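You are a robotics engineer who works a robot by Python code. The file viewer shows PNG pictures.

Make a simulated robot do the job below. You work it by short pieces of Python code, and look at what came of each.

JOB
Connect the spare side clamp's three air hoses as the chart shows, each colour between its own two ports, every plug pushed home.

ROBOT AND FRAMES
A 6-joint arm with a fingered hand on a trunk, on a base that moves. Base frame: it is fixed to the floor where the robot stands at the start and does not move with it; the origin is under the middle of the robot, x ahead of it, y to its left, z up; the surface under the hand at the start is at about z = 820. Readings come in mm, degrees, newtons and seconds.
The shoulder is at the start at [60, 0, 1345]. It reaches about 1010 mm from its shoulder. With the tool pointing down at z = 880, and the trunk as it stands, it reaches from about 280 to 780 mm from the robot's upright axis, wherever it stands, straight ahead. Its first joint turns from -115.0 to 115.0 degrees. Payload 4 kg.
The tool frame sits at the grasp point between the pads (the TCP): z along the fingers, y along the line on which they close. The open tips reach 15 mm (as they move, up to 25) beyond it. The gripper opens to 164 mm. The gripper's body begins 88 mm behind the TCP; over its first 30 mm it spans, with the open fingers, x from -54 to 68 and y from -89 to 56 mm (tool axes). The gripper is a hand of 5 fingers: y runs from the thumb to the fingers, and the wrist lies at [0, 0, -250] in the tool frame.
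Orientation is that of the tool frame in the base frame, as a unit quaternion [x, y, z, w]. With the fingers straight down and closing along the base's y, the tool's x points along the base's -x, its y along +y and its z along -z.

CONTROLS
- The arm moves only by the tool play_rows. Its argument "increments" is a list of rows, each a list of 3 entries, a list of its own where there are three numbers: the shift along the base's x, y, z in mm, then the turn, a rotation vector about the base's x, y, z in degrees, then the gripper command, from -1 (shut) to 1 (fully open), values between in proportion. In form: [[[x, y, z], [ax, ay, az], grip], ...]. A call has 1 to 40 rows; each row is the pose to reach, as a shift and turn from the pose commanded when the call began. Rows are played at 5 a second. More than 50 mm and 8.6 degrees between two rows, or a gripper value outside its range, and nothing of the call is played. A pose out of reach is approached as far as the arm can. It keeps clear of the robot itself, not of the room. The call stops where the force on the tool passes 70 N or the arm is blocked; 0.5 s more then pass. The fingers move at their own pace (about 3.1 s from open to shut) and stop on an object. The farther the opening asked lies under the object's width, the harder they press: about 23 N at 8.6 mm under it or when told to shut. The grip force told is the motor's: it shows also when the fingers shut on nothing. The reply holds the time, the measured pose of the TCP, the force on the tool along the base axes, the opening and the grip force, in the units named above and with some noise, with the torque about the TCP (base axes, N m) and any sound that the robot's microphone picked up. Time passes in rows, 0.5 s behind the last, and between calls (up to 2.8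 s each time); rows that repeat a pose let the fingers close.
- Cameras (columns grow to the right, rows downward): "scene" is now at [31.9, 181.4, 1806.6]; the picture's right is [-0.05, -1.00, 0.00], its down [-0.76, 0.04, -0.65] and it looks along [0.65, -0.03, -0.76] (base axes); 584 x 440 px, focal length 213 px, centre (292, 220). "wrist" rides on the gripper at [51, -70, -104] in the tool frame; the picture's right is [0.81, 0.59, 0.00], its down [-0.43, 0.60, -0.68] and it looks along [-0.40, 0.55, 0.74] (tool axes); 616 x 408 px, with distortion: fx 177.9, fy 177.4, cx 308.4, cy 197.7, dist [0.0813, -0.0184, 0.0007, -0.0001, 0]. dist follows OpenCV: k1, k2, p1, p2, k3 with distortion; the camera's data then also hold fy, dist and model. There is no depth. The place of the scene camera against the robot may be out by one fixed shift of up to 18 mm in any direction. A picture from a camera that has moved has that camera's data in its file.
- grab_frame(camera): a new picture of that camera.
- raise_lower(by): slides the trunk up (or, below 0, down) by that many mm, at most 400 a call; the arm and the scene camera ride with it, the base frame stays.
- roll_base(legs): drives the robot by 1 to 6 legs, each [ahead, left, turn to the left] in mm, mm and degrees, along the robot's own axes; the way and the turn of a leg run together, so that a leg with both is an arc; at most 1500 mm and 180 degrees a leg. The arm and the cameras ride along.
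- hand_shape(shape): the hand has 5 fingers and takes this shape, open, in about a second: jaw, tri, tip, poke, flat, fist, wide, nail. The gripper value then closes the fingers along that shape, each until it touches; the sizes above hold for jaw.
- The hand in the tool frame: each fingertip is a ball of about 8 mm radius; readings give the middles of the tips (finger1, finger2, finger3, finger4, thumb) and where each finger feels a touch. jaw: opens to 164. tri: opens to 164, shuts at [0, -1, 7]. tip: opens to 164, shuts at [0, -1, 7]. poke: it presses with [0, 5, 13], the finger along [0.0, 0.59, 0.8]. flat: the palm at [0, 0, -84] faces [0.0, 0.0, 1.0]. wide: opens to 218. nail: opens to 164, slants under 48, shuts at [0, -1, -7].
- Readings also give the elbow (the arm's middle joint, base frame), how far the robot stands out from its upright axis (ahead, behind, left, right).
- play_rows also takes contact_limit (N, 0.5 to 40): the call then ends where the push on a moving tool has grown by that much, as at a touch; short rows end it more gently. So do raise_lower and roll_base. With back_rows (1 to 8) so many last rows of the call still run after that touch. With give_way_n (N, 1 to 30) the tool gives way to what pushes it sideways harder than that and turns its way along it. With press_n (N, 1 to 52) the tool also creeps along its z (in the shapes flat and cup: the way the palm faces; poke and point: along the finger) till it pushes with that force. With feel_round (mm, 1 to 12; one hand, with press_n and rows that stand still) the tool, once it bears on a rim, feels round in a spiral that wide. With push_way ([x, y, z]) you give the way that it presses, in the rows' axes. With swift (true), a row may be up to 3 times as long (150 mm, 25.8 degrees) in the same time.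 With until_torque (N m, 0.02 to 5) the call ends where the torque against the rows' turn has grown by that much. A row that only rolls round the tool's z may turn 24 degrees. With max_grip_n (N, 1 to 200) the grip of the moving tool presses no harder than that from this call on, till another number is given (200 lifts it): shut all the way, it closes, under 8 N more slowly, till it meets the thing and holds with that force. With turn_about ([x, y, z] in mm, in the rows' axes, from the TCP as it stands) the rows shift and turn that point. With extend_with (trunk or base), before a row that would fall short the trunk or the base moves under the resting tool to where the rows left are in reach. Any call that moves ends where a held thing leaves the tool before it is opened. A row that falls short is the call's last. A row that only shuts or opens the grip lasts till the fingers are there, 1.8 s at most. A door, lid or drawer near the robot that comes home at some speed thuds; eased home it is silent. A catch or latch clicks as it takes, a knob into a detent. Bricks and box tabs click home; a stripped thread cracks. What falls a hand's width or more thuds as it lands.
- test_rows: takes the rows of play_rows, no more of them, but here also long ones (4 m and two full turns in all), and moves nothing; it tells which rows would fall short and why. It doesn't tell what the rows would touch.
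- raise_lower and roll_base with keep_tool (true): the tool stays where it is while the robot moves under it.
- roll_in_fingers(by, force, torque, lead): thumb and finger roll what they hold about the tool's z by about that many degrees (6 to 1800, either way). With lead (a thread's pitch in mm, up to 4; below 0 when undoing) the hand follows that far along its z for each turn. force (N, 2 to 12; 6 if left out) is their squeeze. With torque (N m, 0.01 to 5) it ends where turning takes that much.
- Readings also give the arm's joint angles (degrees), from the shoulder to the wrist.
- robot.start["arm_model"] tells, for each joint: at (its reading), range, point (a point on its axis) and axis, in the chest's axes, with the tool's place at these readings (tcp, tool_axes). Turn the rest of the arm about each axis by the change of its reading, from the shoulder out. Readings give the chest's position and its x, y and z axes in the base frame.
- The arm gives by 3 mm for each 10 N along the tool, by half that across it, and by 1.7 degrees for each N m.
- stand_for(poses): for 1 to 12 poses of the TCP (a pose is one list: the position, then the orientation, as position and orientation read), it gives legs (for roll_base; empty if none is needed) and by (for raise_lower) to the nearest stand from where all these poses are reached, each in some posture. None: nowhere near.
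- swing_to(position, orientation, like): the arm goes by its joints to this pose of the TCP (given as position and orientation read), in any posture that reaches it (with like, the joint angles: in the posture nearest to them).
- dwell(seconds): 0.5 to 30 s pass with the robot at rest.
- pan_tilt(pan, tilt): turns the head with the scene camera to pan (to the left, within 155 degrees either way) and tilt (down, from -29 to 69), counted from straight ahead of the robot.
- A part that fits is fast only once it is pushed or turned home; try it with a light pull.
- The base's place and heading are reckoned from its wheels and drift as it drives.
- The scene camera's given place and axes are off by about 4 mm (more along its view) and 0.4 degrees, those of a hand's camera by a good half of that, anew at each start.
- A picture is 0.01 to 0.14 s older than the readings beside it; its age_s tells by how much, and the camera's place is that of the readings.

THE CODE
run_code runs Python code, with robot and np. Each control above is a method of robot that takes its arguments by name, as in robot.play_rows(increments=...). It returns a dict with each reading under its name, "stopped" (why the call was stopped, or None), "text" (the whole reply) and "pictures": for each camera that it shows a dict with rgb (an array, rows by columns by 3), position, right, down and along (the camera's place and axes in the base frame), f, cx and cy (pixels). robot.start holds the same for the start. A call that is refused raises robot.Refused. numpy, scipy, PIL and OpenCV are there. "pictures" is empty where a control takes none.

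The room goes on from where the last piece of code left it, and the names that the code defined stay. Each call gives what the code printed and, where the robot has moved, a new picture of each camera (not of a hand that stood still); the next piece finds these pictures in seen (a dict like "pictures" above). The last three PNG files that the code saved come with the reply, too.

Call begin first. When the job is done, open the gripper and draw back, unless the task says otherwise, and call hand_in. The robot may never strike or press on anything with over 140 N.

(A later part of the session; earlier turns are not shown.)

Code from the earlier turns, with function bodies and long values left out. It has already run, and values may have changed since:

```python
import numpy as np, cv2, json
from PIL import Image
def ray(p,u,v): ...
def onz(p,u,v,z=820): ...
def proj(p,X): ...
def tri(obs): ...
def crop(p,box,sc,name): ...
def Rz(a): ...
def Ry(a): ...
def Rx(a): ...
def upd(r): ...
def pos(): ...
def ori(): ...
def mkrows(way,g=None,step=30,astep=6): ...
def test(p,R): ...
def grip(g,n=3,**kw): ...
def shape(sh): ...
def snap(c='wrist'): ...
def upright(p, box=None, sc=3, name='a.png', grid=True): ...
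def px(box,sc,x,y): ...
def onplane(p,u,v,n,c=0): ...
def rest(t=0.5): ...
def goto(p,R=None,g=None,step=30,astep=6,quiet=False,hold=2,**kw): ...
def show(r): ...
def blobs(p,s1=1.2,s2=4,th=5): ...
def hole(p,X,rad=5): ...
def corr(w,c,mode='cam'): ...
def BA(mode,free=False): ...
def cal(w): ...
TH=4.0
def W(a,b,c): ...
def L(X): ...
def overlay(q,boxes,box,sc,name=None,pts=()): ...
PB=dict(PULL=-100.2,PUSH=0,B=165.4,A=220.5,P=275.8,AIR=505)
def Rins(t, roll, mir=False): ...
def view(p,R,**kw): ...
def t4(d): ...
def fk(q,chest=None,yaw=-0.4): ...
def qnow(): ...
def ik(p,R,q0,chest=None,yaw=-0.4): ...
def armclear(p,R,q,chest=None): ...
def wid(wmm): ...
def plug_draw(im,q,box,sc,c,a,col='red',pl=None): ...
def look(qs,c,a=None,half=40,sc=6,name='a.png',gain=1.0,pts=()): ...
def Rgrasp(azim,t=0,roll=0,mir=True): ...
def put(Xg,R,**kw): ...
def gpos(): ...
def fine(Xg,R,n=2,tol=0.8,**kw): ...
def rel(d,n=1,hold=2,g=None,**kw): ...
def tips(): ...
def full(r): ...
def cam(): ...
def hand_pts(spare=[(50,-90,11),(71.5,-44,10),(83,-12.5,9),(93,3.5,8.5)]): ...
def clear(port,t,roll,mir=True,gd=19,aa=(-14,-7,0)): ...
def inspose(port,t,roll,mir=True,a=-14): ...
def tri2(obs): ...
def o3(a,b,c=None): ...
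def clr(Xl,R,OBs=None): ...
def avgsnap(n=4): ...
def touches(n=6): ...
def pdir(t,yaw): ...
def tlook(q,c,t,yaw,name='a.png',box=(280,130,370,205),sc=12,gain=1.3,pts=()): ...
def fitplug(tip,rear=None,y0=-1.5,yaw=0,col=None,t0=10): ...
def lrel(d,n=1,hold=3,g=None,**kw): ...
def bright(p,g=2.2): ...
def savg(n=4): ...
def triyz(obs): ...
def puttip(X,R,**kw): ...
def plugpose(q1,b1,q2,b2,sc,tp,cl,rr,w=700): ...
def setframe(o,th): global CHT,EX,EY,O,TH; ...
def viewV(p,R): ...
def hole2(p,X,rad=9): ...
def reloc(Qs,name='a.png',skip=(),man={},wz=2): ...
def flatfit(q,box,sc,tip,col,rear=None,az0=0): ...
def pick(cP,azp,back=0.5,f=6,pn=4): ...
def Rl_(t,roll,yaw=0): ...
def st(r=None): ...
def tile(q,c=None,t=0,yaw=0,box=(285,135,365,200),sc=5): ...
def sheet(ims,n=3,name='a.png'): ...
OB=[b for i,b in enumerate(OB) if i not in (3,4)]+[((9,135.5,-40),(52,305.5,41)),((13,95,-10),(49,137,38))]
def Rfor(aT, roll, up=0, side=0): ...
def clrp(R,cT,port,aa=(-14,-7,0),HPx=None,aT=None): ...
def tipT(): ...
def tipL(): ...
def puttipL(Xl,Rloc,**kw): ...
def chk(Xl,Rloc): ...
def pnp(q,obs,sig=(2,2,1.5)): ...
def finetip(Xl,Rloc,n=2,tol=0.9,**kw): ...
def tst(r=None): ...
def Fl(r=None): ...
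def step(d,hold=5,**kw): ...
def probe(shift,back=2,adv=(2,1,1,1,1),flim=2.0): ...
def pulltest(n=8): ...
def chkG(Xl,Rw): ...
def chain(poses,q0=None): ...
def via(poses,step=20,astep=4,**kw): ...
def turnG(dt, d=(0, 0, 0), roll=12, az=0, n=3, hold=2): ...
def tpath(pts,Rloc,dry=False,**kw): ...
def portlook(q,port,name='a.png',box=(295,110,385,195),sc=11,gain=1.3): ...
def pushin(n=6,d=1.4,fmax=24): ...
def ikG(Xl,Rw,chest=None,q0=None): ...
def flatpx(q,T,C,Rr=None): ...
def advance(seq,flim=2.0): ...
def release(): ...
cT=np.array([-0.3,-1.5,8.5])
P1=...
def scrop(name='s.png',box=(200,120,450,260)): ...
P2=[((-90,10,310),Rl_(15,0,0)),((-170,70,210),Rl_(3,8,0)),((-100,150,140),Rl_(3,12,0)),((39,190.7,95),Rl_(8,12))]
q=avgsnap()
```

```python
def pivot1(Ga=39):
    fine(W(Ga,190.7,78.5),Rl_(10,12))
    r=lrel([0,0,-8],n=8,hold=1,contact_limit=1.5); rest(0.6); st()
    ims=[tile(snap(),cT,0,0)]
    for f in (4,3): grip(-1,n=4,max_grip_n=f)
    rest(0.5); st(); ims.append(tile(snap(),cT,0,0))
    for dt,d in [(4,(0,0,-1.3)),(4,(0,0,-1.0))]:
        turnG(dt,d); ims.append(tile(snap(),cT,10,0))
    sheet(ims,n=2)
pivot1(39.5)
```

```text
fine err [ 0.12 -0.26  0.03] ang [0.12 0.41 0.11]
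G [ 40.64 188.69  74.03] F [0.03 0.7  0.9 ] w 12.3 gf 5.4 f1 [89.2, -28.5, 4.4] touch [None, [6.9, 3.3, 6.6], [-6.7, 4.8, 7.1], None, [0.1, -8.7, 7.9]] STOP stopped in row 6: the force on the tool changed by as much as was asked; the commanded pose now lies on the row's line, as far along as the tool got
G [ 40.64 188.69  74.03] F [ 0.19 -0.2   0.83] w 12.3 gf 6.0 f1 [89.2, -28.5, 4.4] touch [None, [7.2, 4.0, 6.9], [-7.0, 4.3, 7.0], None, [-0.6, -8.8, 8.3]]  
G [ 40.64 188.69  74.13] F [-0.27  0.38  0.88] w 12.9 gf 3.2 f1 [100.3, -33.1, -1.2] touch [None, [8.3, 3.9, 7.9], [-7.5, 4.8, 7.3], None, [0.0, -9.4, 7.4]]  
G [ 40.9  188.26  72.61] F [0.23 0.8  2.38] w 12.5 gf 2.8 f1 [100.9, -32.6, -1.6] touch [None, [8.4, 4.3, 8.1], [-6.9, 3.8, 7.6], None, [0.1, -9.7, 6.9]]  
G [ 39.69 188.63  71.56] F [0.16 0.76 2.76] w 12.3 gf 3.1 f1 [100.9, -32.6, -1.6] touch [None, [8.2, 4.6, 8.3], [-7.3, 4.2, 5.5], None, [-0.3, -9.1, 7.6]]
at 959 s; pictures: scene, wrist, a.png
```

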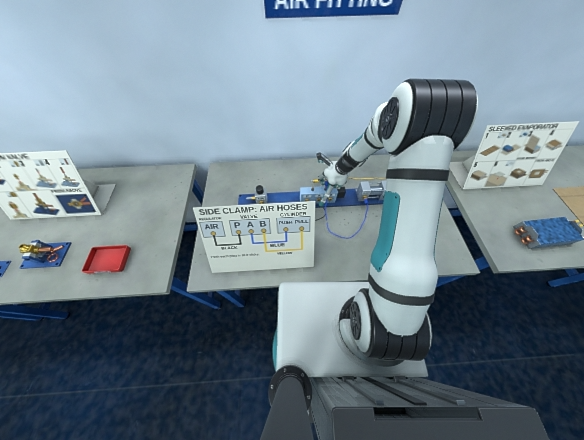

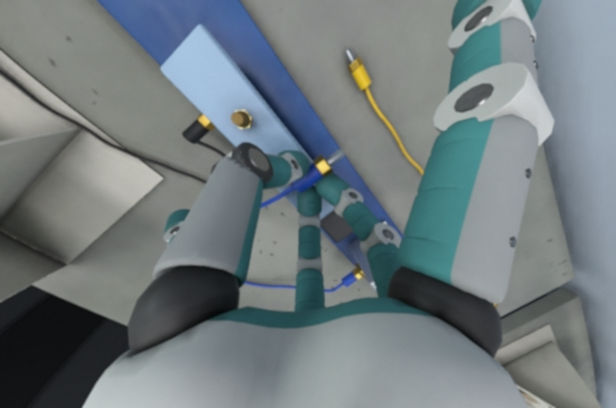

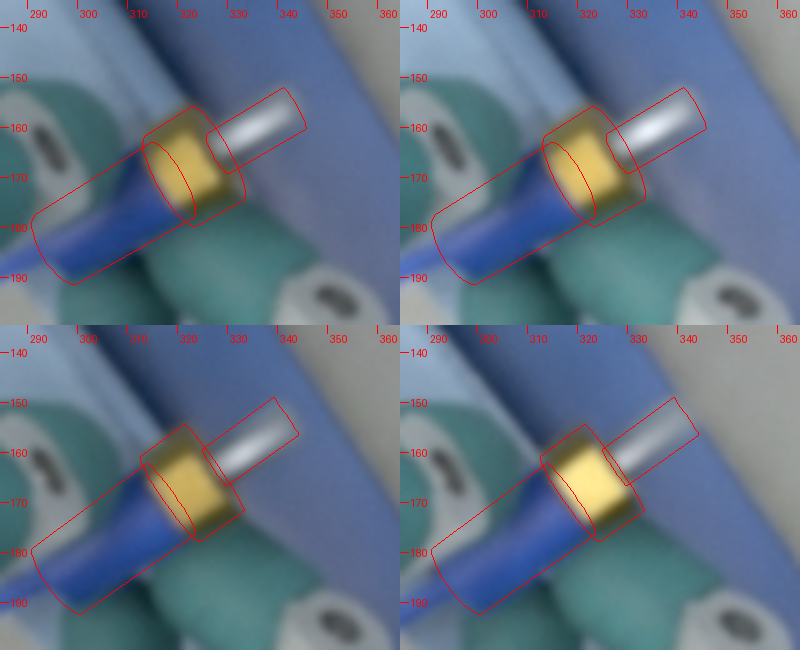

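```python
ims=[]
for dt,d in [(6,(0,0.8,-0.5)),(6,(0,0,-0.5)),(5,(0,0,-0.7))]:
    turnG(dt,d); ims.append(tile(snap(),(0.3,-1.5,7.5),30,0,sc=6))
sheet(ims,n=3,name='b.png'); q=avgsnap(); tlook(q,(0.3,-1.5,7.5),30,0)
```

```text
G [ 40.   189.38  71.1 ] F [ 0.53 -0.25  2.21] w 12.2 gf 2.8 f1 [100.9, -32.6, -1.6] touch [None, [6.7, 4.1, 7.7], [-8.3, 4.1, 6.7], None, [-0.3, -8.4, 6.7]]  
G [ 40.41 190.82  71.62] F [0.58 0.08 2.06] w 12.2 gf 2.5 f1 [100.9, -32.6, -1.6] touch [None, [6.8, 4.3, 7.7], [-6.7, 4.0, 6.3], None, [0.3, -8.9, 7.1]]  
G [ 40.43 190.49  70.15] F [-0.21  0.67  1.93] w 12.2 gf 3.1 f1 [100.9, -32.6, -1.6] touch [None, [6.6, 3.6, 7.7], [-5.9, 5.0, 4.1], None, [-0.4, -8.7, 7.0]]
at 964 s; pictures: scene, wrist, b.png, a.png
```

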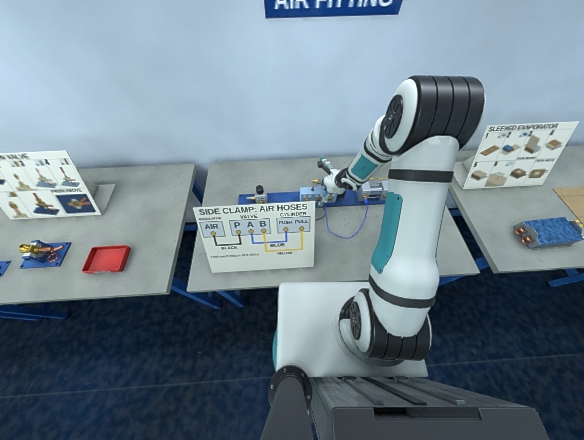

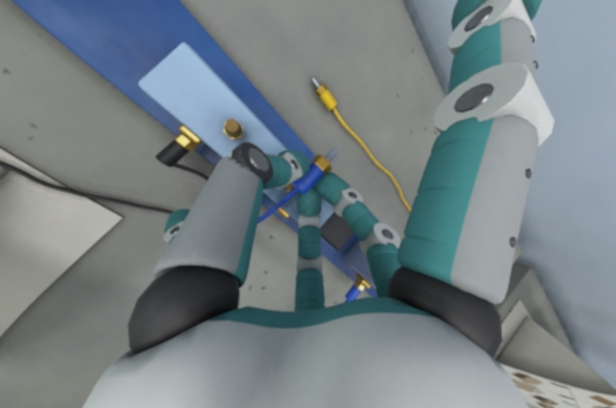

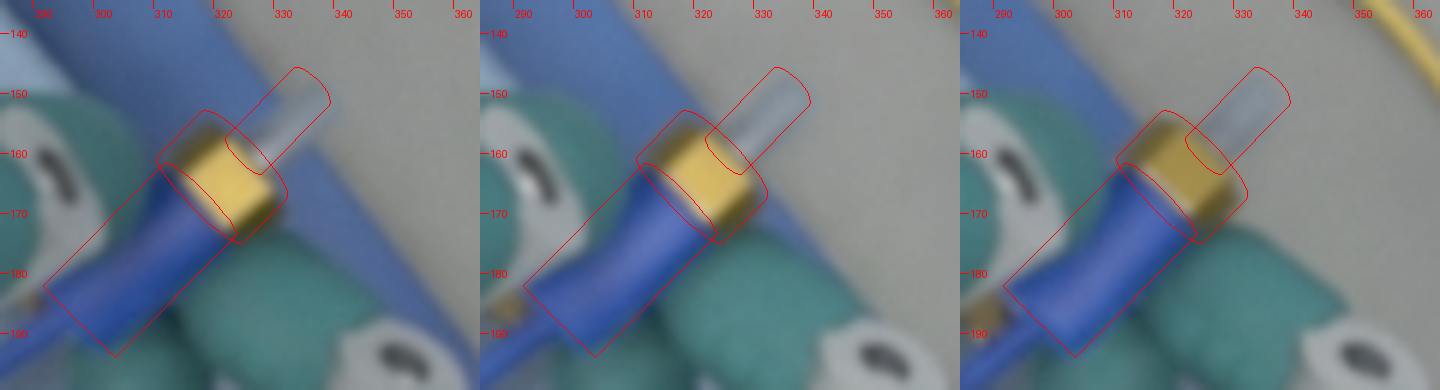

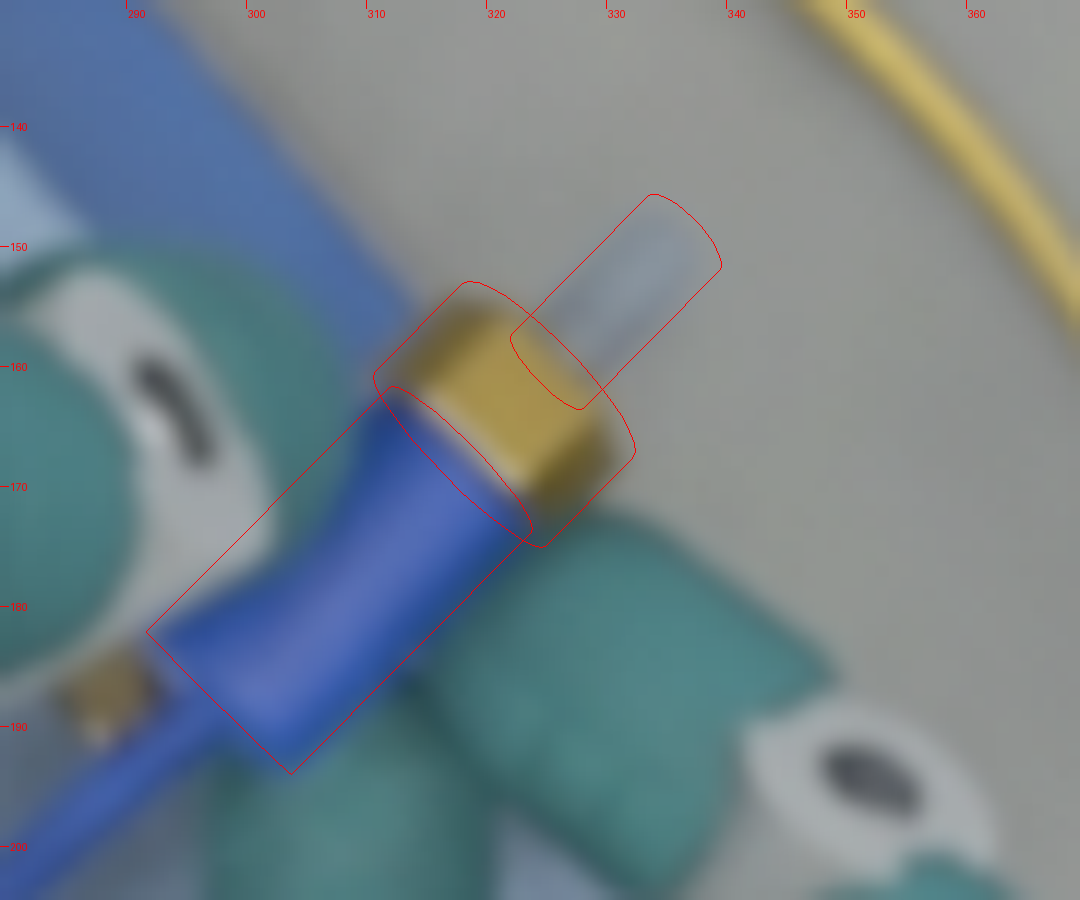

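```python
grip(-1,n=6,max_grip_n=6); st()
lrel([0,0,20],n=5)
q=avgsnap(); tlook(q,(0.0,-1.5,7.3),30,0)
cT=np.array([0.0,-1.5,7.3]); aT=pdir(30,0)
OB.append(((-32,PB['P']-7.5,-7.5),(9,PB['P']+7.5,7.5)))
for roll in (20,23,25,28): print(roll,clrp(Rfor(aT,roll),cT,'A',aa=(-14,-7,0,6),aT=aT).round(1),chk((0,PB['A'],0),Rfor(aT,roll)))
RI=Rfor(aT,25)
pts=[(10,200,105),(-20,215,70),(-20,220.5,30),(-12,220.5,8)]
tpath(pts,RI,dry=True)
```

```text
G [ 40.52 190.18  70.15] F [0.55 0.45 2.1 ] w 11.8 gf 5.7 f1 [90.1, -30.1, 5.0] touch [None, [6.4, 5.3, 8.5], [-6.3, 5.5, 4.4], None, [0.3, -9.5, 6.1]]  
G [ 38.83 190.44  90.25] F [0.09 0.06 0.04] w 13.1 gf 5.7 f1 [88.8, -29.3, 5.4] touch [None, [5.9, 3.4, 7.8], [-6.1, 4.2, 5.7], None, [-0.5, -9.0, 6.1]]  
20 [ 4.2  7.  22.3  9.4 14.6 73.3] (80, np.float64(0.0), array([  5.,  45., 124., 128.,  27., -38.]))
23 [ 4.9  7.  22.3 10.4 14.6 74.4] (85, np.float64(0.0), array([  6.,  45., 123., 123.,  30., -34.]))
25 [ 5.1  7.  22.3 11.4 14.6 75.2] (85, np.float64(0.0), array([  7.,  46., 123., 120.,  32., -31.]))
28 [ 1.8  7.  22.3 13.1 14.6 76.7] (84, np.float64(0.0), array([  9.,  47., 122., 117.,  34., -28.]))
(10, 200, 105) (81, np.float64(0.0), array([ 10.,  30., 126.,  96.,  28.,  -6.])) [88. 50. 57. 94. 61. 99.]
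(-20, 215, 70) (62, np.float64(0.0), array([  9.,  33., 130., 110.,  29., -21.])) [56. 53. 64. 81. 63. 99.]
(-20, 220.5, 30) (67, np.float64(0.0), array([  8.,  40., 128., 119.,  31., -30.])) [18. 46. 59. 40. 43. 99.]
(-12, 220.5, 8) (78, np.float64(0.0), array([  8.,  44., 125., 121.,  32., -32.])) [ 8. 38. 40. 19. 31. 99.]
at 968 s; pictures: scene, wrist, a.png
```

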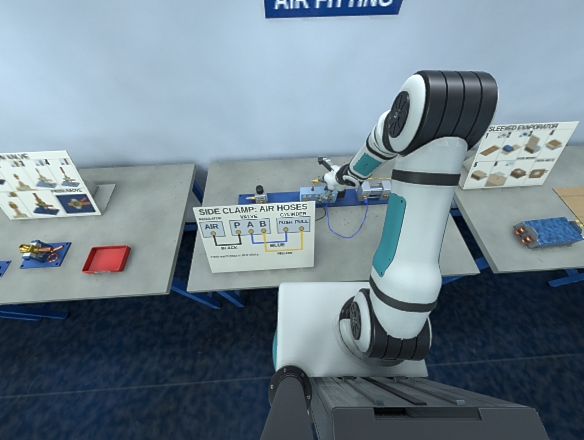

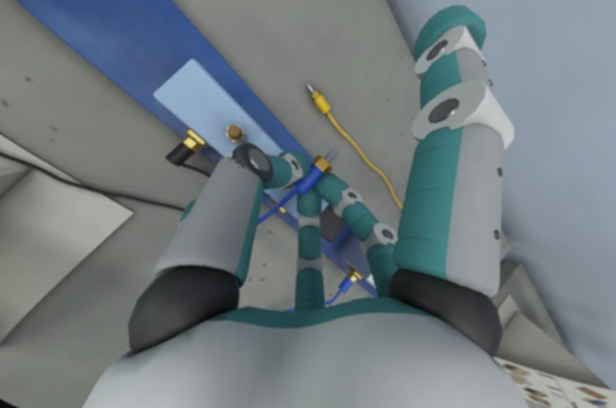

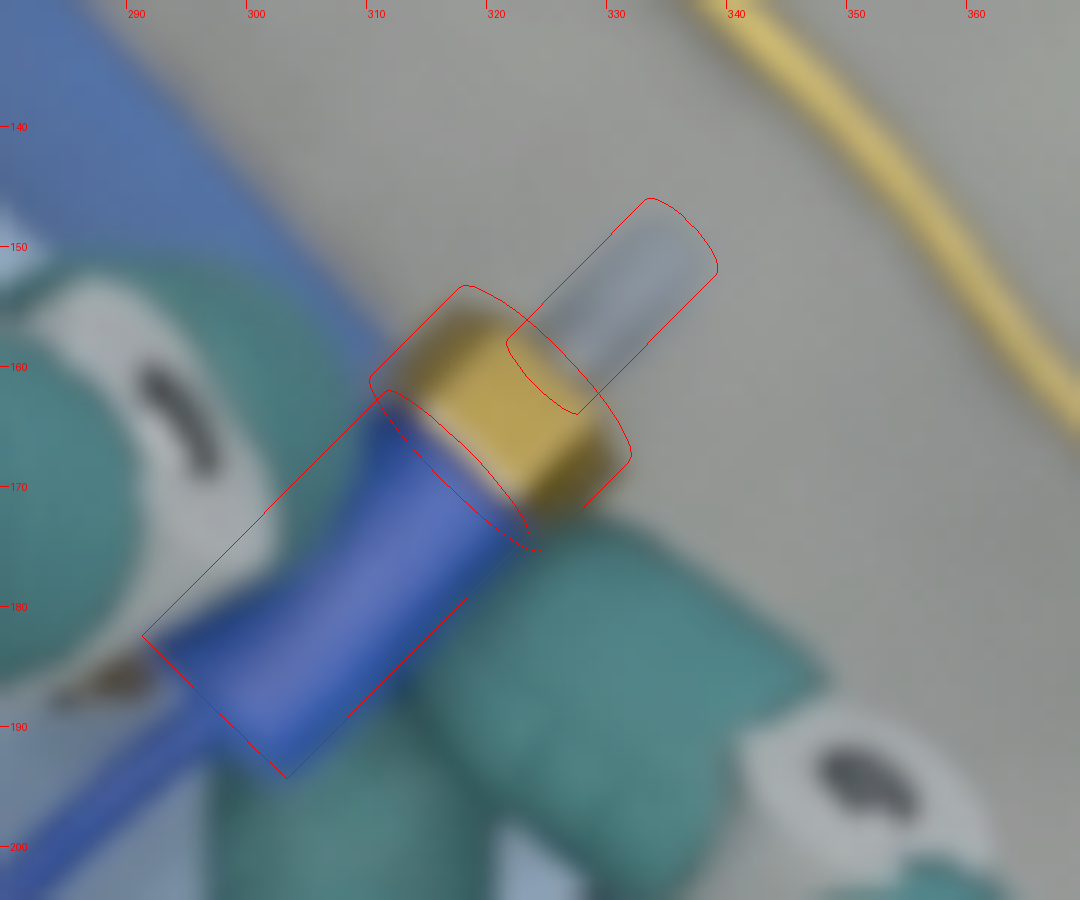

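```python
cT=np.array([-0.3,-1.5,7.1]); RI=Rfor(aT,23.5)
if tpath(pts,RI):
    finetip((-7,PB['A'],2.5),RI); tst()
q=avgsnap(); portlook(q,'A')
```

```text
(10, 200, 105) (79, np.float64(0.0), array([  9.,  30., 126.,  96.,  27.,  -6.])) [88. 50. 57. 93. 61. 99.]
    F [-0.32 -0.59  0.1 ] 
(-20, 215, 70) (59, np.float64(0.0), array([  8.,  33., 130., 112.,  28., -23.])) [55. 53. 64. 80. 63. 99.]
    F [ 0.3  -0.01  0.1 ] 
(-20, 220.5, 30) (64, np.float64(0.0), array([  7.,  39., 128., 121.,  30., -32.])) [17. 45. 59. 40. 43. 99.]
    F [ 0.7  -0.03  0.3 ] 
(-12, 220.5, 8) (76, np.float64(0.0), array([  7.,  44., 126., 123.,  31., -34.])) [ 7. 37. 40. 18. 30. 99.]
    F [-0.78  0.43  0.  ] 
tip [ -7.29 219.43   4.33] ang [-0.06 -0.02 -0.14]
tip [ -7.29 219.43   4.33] G [-38.58 219.69   4.66] F [ 0.26 -0.01 -0.05] w 12.0 gf 5.8 f1 [88.8, -29.3, 5.4] touch [None, [5.8, 4.8, 8.6], [-5.8, 4.0, 4.6], None, [1.0, -9.2, 6.1]]
at 976 s; pictures: scene, wrist, a.png
```

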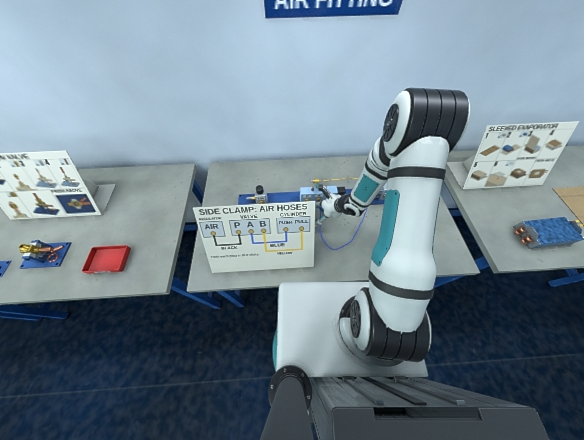

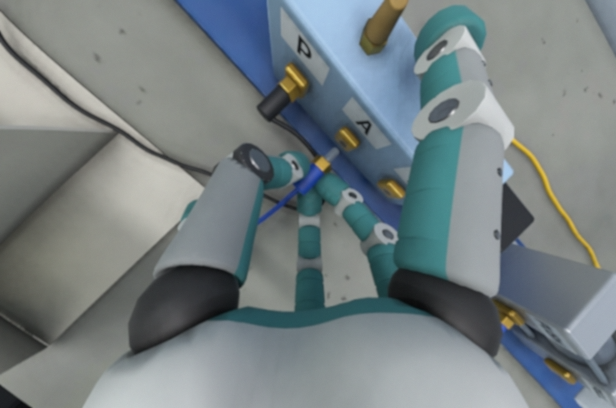

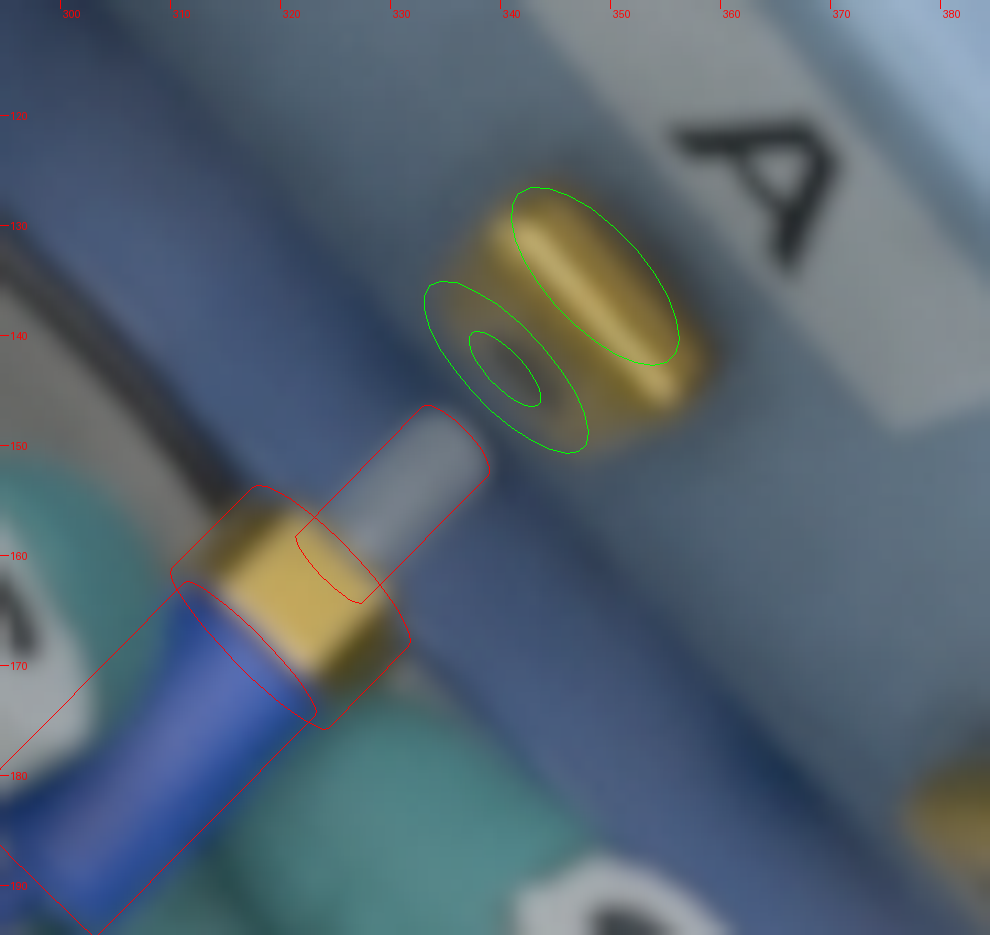

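```python
sheet(advance([[3.5,0.2,-1.2],1.8,1.3,1.3,1.3,1.3]))
```

```text
tip [ -4.09 221.91   3.63] F [ 0.09 -0.22 -0.07] gf 6.0 w 11.9 [None, [6.1, 5.1, 7.4], [-5.6, 4.8, 5.2], None, [0.2, -9.0, 5.4]]
tip [ -3.05 220.36   4.03] F [ 0.2   0.22 -0.27] gf 5.2 w 11.9 [None, [5.8, 4.2, 7.9], [-6.0, 5.6, 4.6], None, [0.4, -8.9, 5.5]]
tip [ -1.83 220.92   1.63] F [ 0.14  0.32 -0.01] gf 6.1 w 11.9 [None, [6.1, 5.7, 8.0], [-6.0, 5.3, 5.0], None, [0.0, -8.6, 6.2]]
tip [ -0.31 221.36   2.83] F [-0.17  0.34 -0.17] gf 6.0 w 11.9 [None, [5.6, 5.3, 8.6], [-5.9, 5.1, 4.8], None, [0.5, -9.7, 6.7]]
tip [  0.79 221.41   3.43] F [-0.25 -0.44  0.18] gf 6.1 w 11.9 [None, [5.9, 5.1, 7.9], [-6.3, 4.3, 5.3], None, [0.2, -9.1, 6.0]]
tip [  0.83 220.02   3.26] F [-2.6  -0.52 -0.12] gf 5.9 w 11.4 [None, [6.4, 5.8, 8.9], [-6.4, 5.3, 4.9], None, [0.0, -8.7, 7.1]]
at 984 s; pictures: scene, wrist, a.png
```

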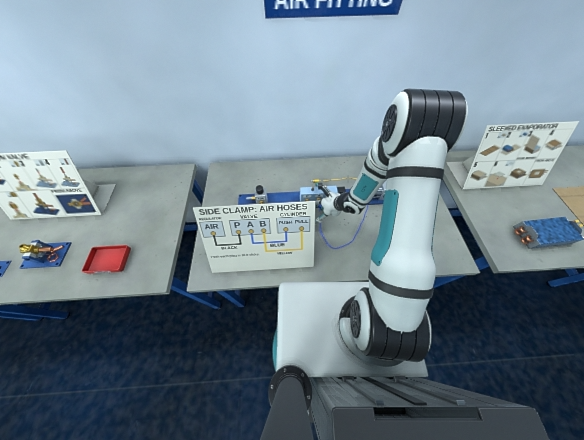

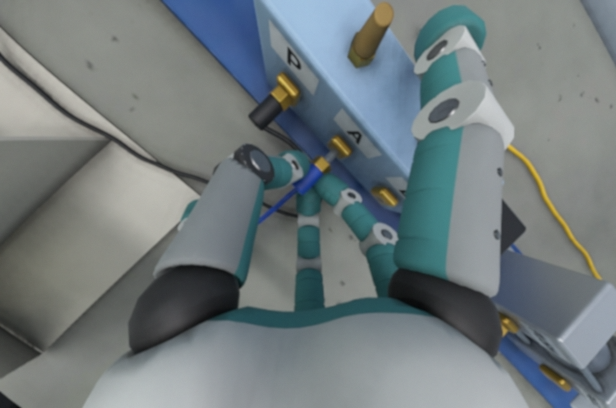

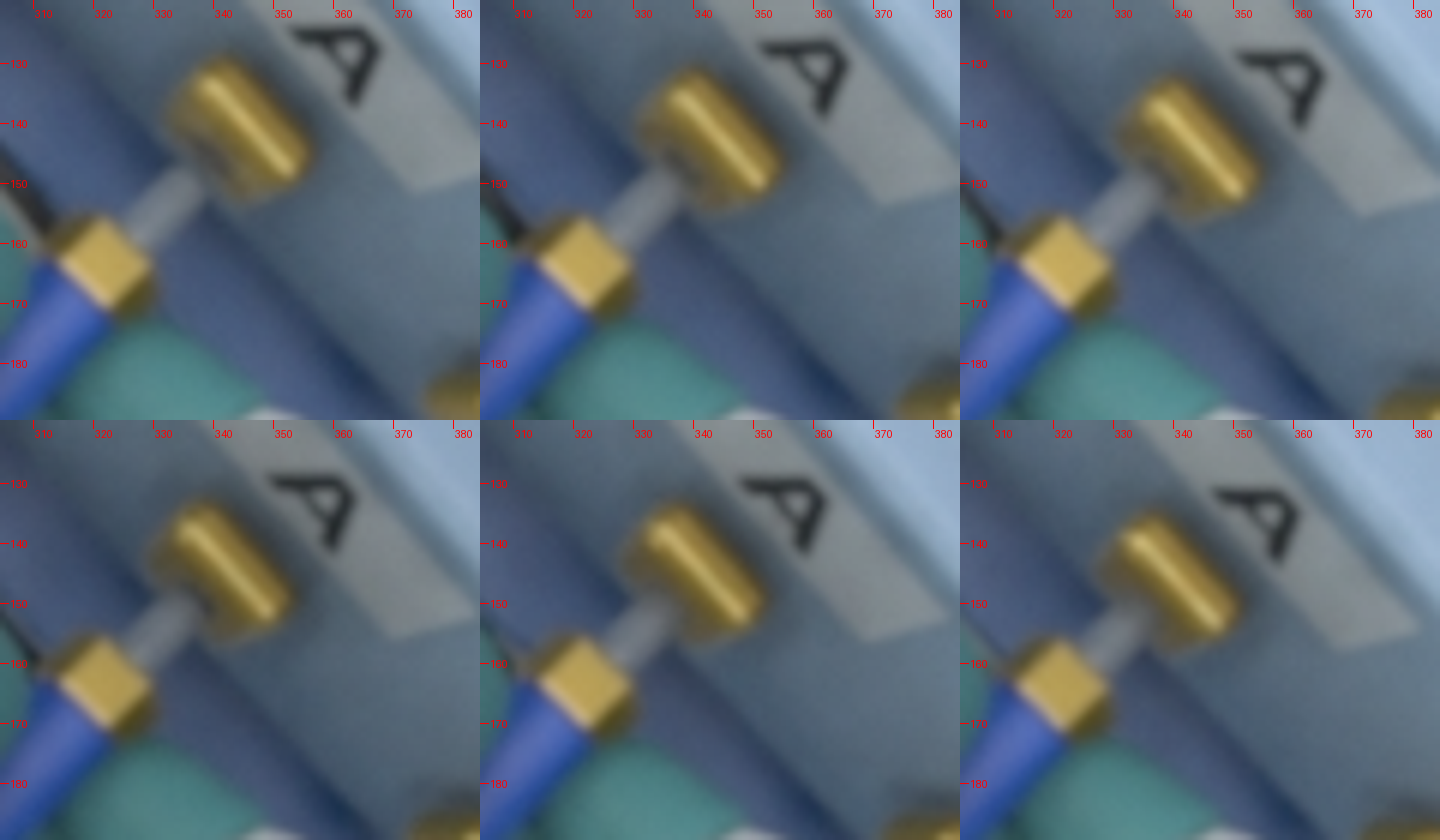

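```python
step([-2.5,0,0],hold=1); step([0,0,-1.6],hold=2)
sheet(advance([1.3,1.3,1.3,1.3]),n=2)
```

```text
tip [ -0.92 221.08   3.43] F [0.12 0.14 0.22] gf 5.9 w 11.4 [None, [7.0, 4.1, 9.2], [-5.6, 5.5, 4.8], None, [0.3, -8.7, 6.9]]
tip [ -0.16 220.05   1.13] F [-0.12  0.39 -0.15] gf 6.0 w 11.4 [None, [7.0, 4.6, 8.5], [-5.1, 5.3, 5.9], None, [-0.7, -9.0, 7.4]]
tip [  0.87 220.71   1.33] F [0.27 0.16 0.  ] gf 6.3 w 11.4 [None, [7.5, 3.8, 9.1], [-5.5, 4.3, 5.4], None, [1.0, -8.2, 7.9]]
tip [  2.59 221.24   1.63] F [-0.14  0.06  0.05] gf 6.0 w 12.0 [None, [6.2, 4.3, 8.4], [-6.4, 5.1, 5.3], None, [0.0, -7.7, 6.7]]
tip [  4.02 221.99   1.83] F [-1.74 -0.07 -0.03] gf 5.7 w 10.9 [None, [5.6, 4.5, 9.4], [-6.1, 4.4, 4.9], None, [0.2, -8.3, 6.7]]
tip [  3.92 222.09   1.23] F [-2.12  0.03  0.39] gf 5.5 w 11.7 [None, [5.2, 5.8, 8.0], [-6.1, 4.7, 5.0], None, [0.1, -8.6, 5.7]]
at 992 s; pictures: scene, wrist, a.png
```

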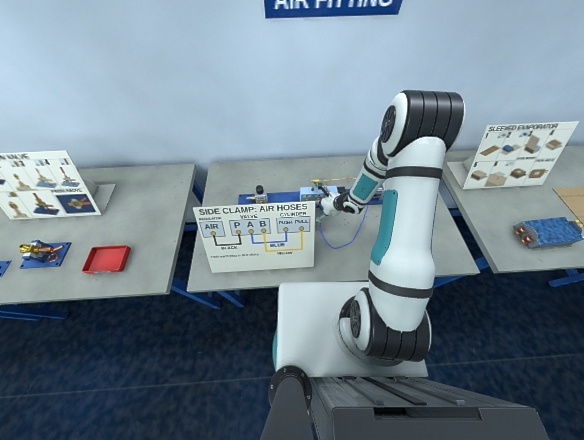

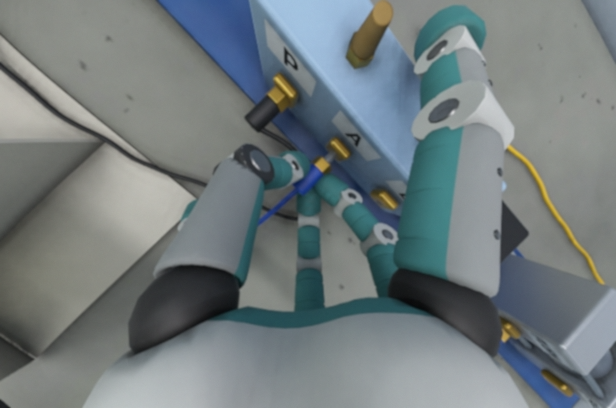

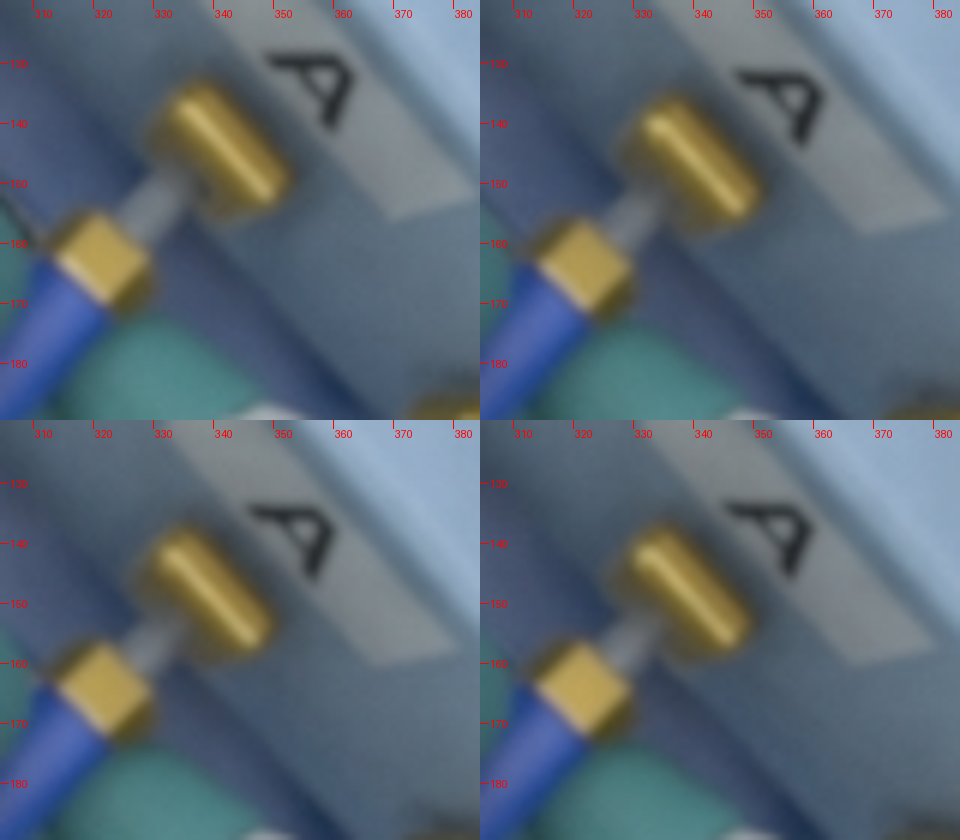

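```python
ims=[]
step([1.3,0,0.3],hold=1)
for f,n in ((12,2),(18,2)):
    grip(-1,n=3,max_grip_n=f); ims+=pushin(n)
grip(-1,n=2,max_grip_n=200); ims+=pushin(4)
sheet(ims,n=4)
```

```text
tip [  4.84 220.27   3.06] F [-3.07  0.33 -0.47] gf 6.1 w 11.9 [None, [6.2, 4.8, 9.2], [-6.3, 6.1, 5.1], None, [0.4, -8.2, 5.1]]
tip [  7.3  219.17   0.46] F [-3.66 -0.8  -0.62] gf 12.1 w 11.8 [None, [5.6, 6.7, 10.7], [-6.6, 5.0, 5.2], None, [-0.3, -7.6, 5.8]] [89.2, -29.1, 4.6] [] 
tip [  7.58 218.78   1.08] F [-3.93 -0.08 -0.52] gf 12.0 w 11.2 [None, [6.6, 5.0, 10.0], [-6.3, 5.9, 5.4], None, [-0.6, -7.8, 5.8]] [89.2, -29.1, 4.6] [] 
tip [  9.44 220.08   0.36] F [-6.5  -1.21 -0.4 ] gf 18.5 w 11.4 [None, [7.1, 5.1, 10.2], [-6.2, 4.6, 4.3], None, [-0.1, -9.3, 5.5]] [89.2, -29.1, 4.6] [] 
tip [  9.83 219.83   0.36] F [-7.13 -1.42 -0.11] gf 18.3 w 11.8 [None, [6.0, 5.5, 10.9], [-5.7, 4.9, 4.0], None, [-0.2, -8.7, 6.3]] [89.2, -29.1, 4.6] [] 
tip [ 10.   219.94   0.96] F [-8.4  -1.67 -1.69] gf 23.1 w 12.9 [None, [6.6, 5.0, 10.3], [-4.7, 5.2, 5.1], None, [0.0, -9.6, 6.0]] [89.2, -29.1, 4.6] [] 
tip [  8.83 220.59   0.16] F [-11.09  -1.55  -1.37] gf 23.4 w 12.9 [None, [5.8, 5.0, 9.8], [-6.0, 4.4, 5.3], None, [-0.2, -8.9, 6.1]] [89.2, -29.1, 4.6] [] 
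tip [  9.12 220.63   0.06] F [-12.38  -2.11  -1.74] gf 22.7 w 12.9 [None, [5.8, 5.1, 10.4], [-6.1, 5.0, 5.8], None, [-0.5, -9.0, 6.2]] [89.2, -29.1, 4.6] [] 
tip [ 11.57 219.49   1.07] F [-12.52  -2.15  -1.31] gf 23.1 w 12.0 [None, [6.9, 4.5, 9.8], [-6.1, 5.7, 6.0], None, [0.2, -9.0, 7.0]] [89.2, -29.1, 4.6] []
at 1008 s; pictures: scene, wrist, a.png
```

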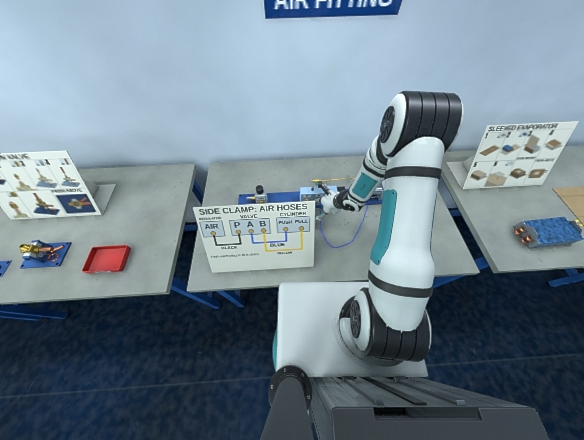

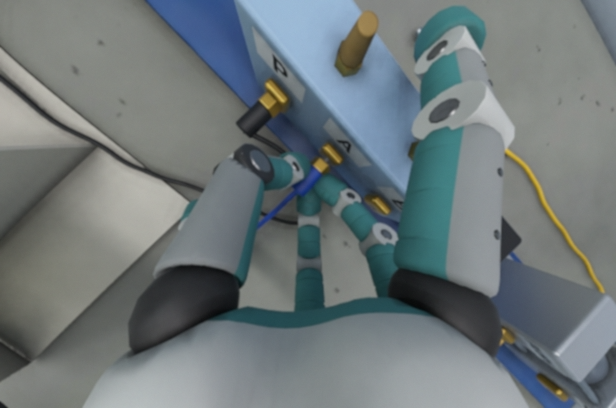

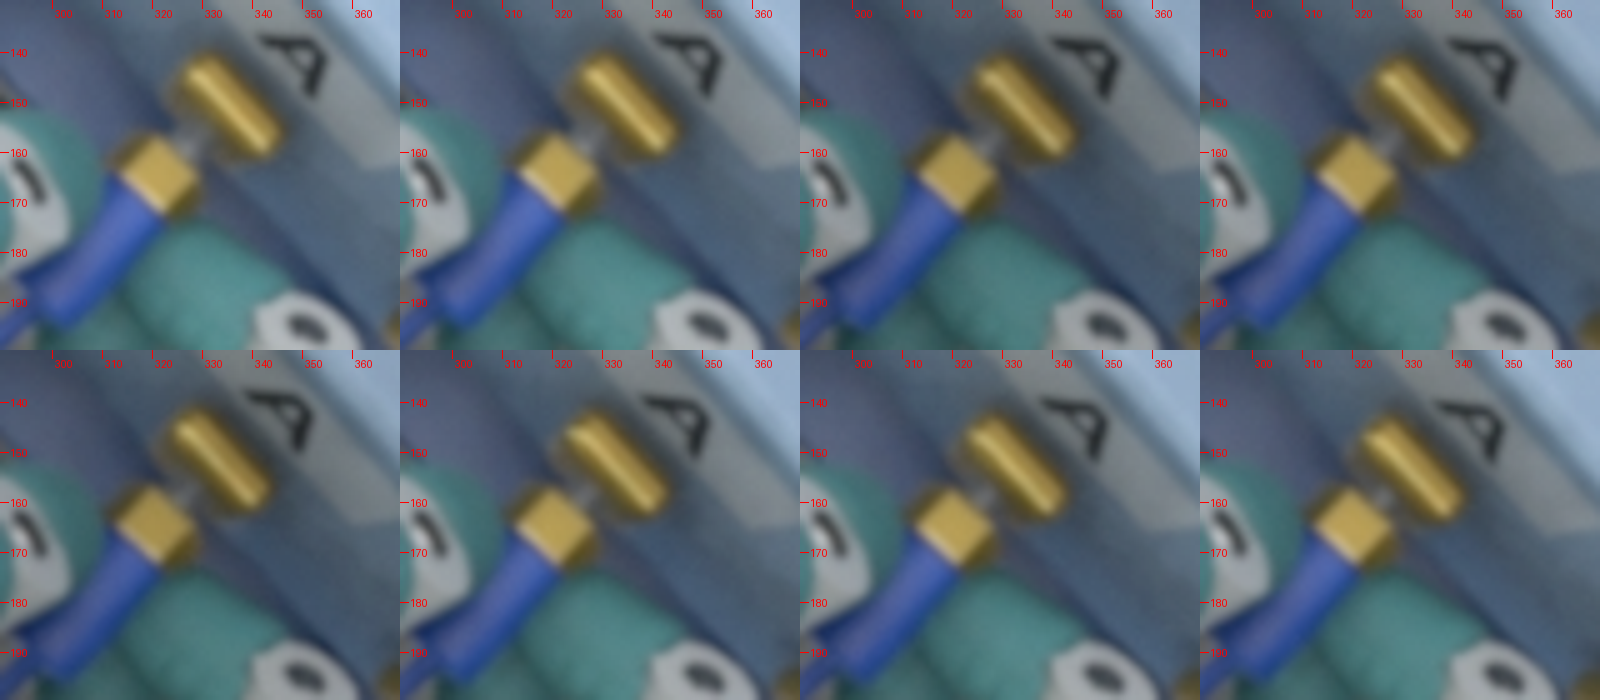

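```python
sheet(pushin(10,fmax=26),n=4)
```

```text
tip [ 12.06 219.27   0.87] F [-15.06  -2.06  -1.71] gf 23.2 w 12.0 [None, [7.0, 4.6, 10.1], [-6.4, 4.8, 4.8], None, [-0.3, -9.6, 6.1]] [89.2, -29.1, 4.6] [] 
tip [ 14.17 219.13  -0.14] F [-11.64  -2.3   -2.26] gf 23.3 w 12.2 [None, [7.0, 4.3, 9.4], [-5.9, 5.1, 5.2], None, [0.8, -9.5, 6.2]] [89.2, -29.1, 4.6] ['heard: snap']
at 1011 s; pictures: scene, wrist, a.png
```

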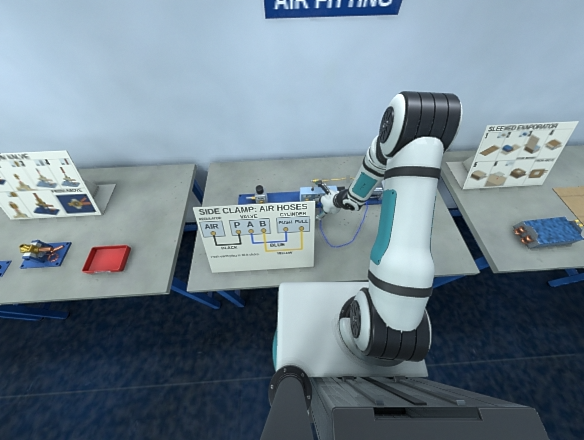

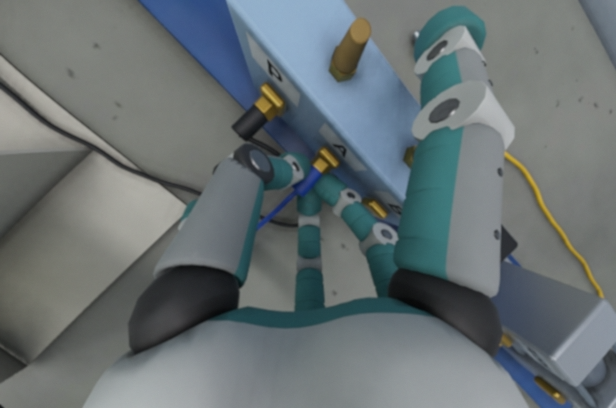

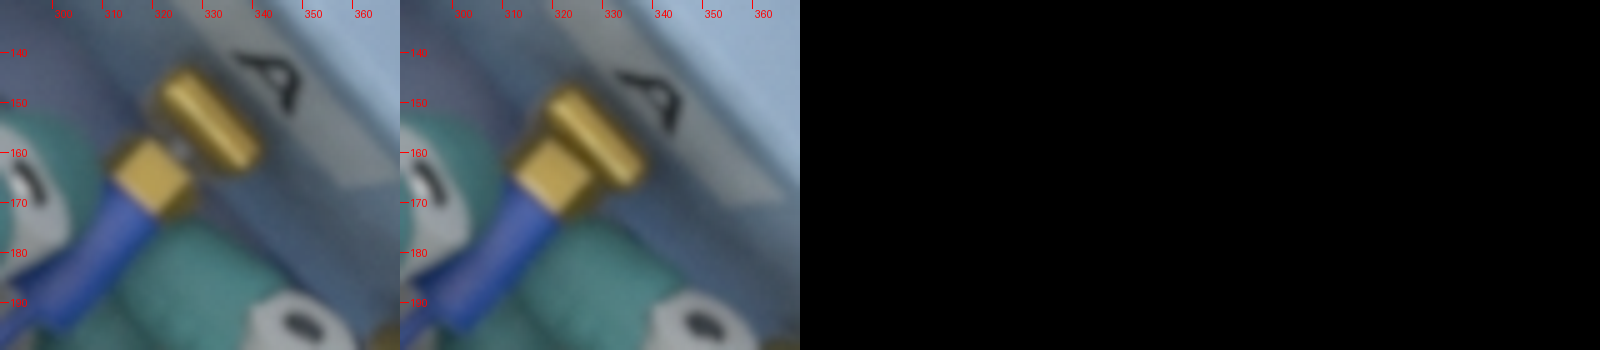

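```python
ims=pushin(2,d=1.3)
step([-7,0,-0.5],hold=1)
im=pulltest(10); sheet(ims+[tile(snap(),box=(290,130,370,200),sc=5)],n=3)
```

```text
tip [ 14.47 219.22  -0.34] F [-12.99  -2.05  -2.31] gf 23.0 w 12.2 [None, [6.5, 4.5, 10.1], [-5.8, 5.3, 5.1], None, [0.2, -9.8, 5.9]] [89.2, -29.1, 4.6] [] 
tip [ 15.08 219.63  -0.74] F [-14.67  -2.44  -3.36] gf 22.7 w 12.1 [None, [6.9, 5.3, 10.2], [-5.9, 4.4, 5.4], None, [0.1, -8.8, 5.7]] [89.2, -29.1, 4.6] [] 
tip [ 15.87 220.15  -0.06] F [-3.63 -0.08 -2.52] gf 23.4 w 12.4 [None, [4.1, 6.0, 8.2], [-4.8, 6.2, 5.0], None, [0.2, -7.8, 6.5]]
tip [ 15.37 220.17   0.04] F [ 0.94  0.58 -4.04] gf 22.8 w 12.2 [None, [4.5, 6.1, 7.6], [-4.6, 5.5, 4.7], None, [-0.5, -8.5, 6.4]]
tip [ 14.15 219.24   0.29] F [ 3.71 -0.95 -4.38] gf 23.3 w 12.1 [None, [4.3, 5.6, 9.1], [-4.1, 6.1, 5.2], None, [0.2, -7.8, 5.9]]
tip [ 14.12 219.27   0.24] F [ 3.08 -1.59 -4.35] gf 22.8 w 12.1 [None, [4.9, 6.0, 9.0], [-5.0, 5.8, 5.4], None, [-0.6, -8.8, 5.9]]
at 1018 s; pictures: scene, wrist, a.png
```

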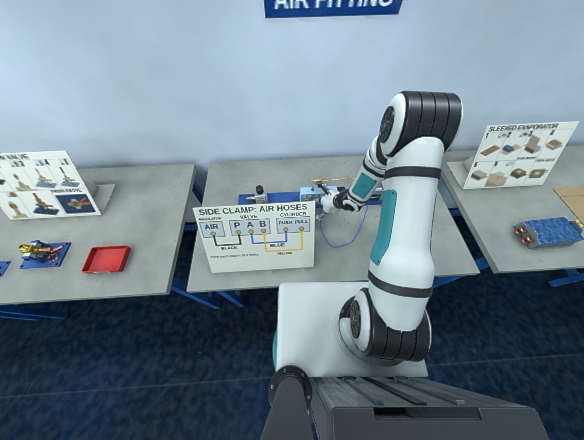

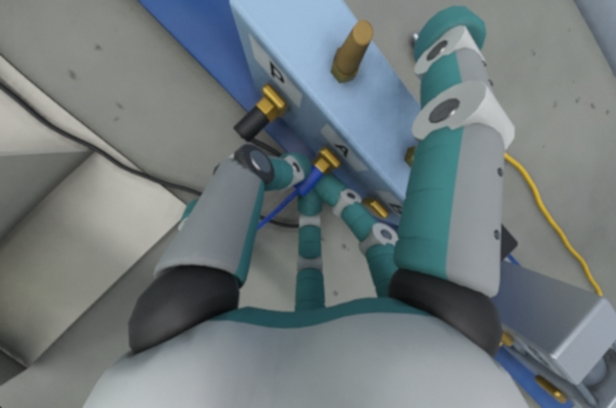

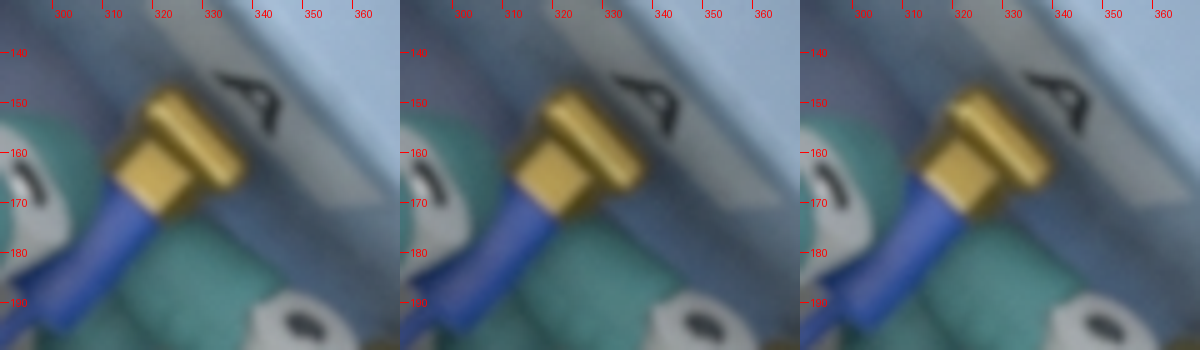

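```python
if release():
    P1=[((-35,200,110),Rz(TH)@RI),((30,200,150),Rl_(10,10,20)),((110,210,130),Rl_(0,0,65)),((155,210,60),Rgrasp(97,0)),((155,210,15),Rgrasp(97,0))]
    chain(P1); grip(wid(27),n=1); via(P1,step=25,astep=5)
    rest(1); q=avgsnap(); look([q],W(155,210,-43),Rz(97)[:,0],half=35,sc=12,gain=1.2); s=scrop()
```

```text
G [-17.15 219.93   0.64] F [ 0.19 -0.58 -0.53] w 17.2 gf 0.1 f1 [89.2, -29.1, 4.6] touch [None, None, [-6.8, 5.1, 4.9], None, [0.6, -8.1, 6.1]]  
G [-22.95 218.69   7.44] F [0.   0.32 0.08] w 20.3 gf 0.1 f1 [110.8, -36.7, -9.0] touch None  
G [-35.53 211.88  28.84] F [ 0.13  0.15 -0.1 ] w 20.3 gf 0.1 f1 [113.3, -36.7, -10.7] touch None  
[-35 200 110] 72 0.0 [  9.  28. 129.  98.  27.  -8.] [92. 63. 71. 99. 74. 99.]
[ 30 200 150] 125 0.0 [ 2. 35. 98. 19. 44. 52.] [99. 79. 76. 99. 83. 99.]
[110 210 130] 199 0.0 [-4. 51. 71.  0. 58. 26.] [99. 99. 97. 75. 84. 99.]
[155 210  60] 172 0.0 [-4. 66. 54.  0. 60. -4.] [64. 99. 99. 79. 73. 99.]
[155 210  15] 143 0.0 [-4. 70. 52.  0. 57. -4.] [60. 58. 58. 60. 50. 59.]
G [-35.05 198.23 110.74] F [-0.89  0.24 -0.5 ] w 26.4 gf 0.1 f1 [113.3, -36.7, -10.7] touch None  
G [ 29.37 200.33 149.64] F [-0.81 -0.27 -0.2 ] w 26.4 gf 0.1 f1 [113.3, -36.7, -10.7] touch None  
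G [110.93 212.27 127.9 ] F [-0.6   0.12 -0.6 ] w 26.4 gf 0.1 f1 [113.3, -36.7, -10.7] touch None  
G [155.19 208.61  61.  ] F [-0.3  -0.09  0.2 ] w 26.4 gf 0.0 f1 [113.3, -36.7, -10.7] touch None  
G [154.26 210.72  14.81] F [0.01 0.2  0.8 ] w 26.4 gf 0.0 f1 [113.3, -36.7, -10.7] touch None  
box (280, 103)
at 1035 s; pictures: scene, wrist, a.png, s.png
```

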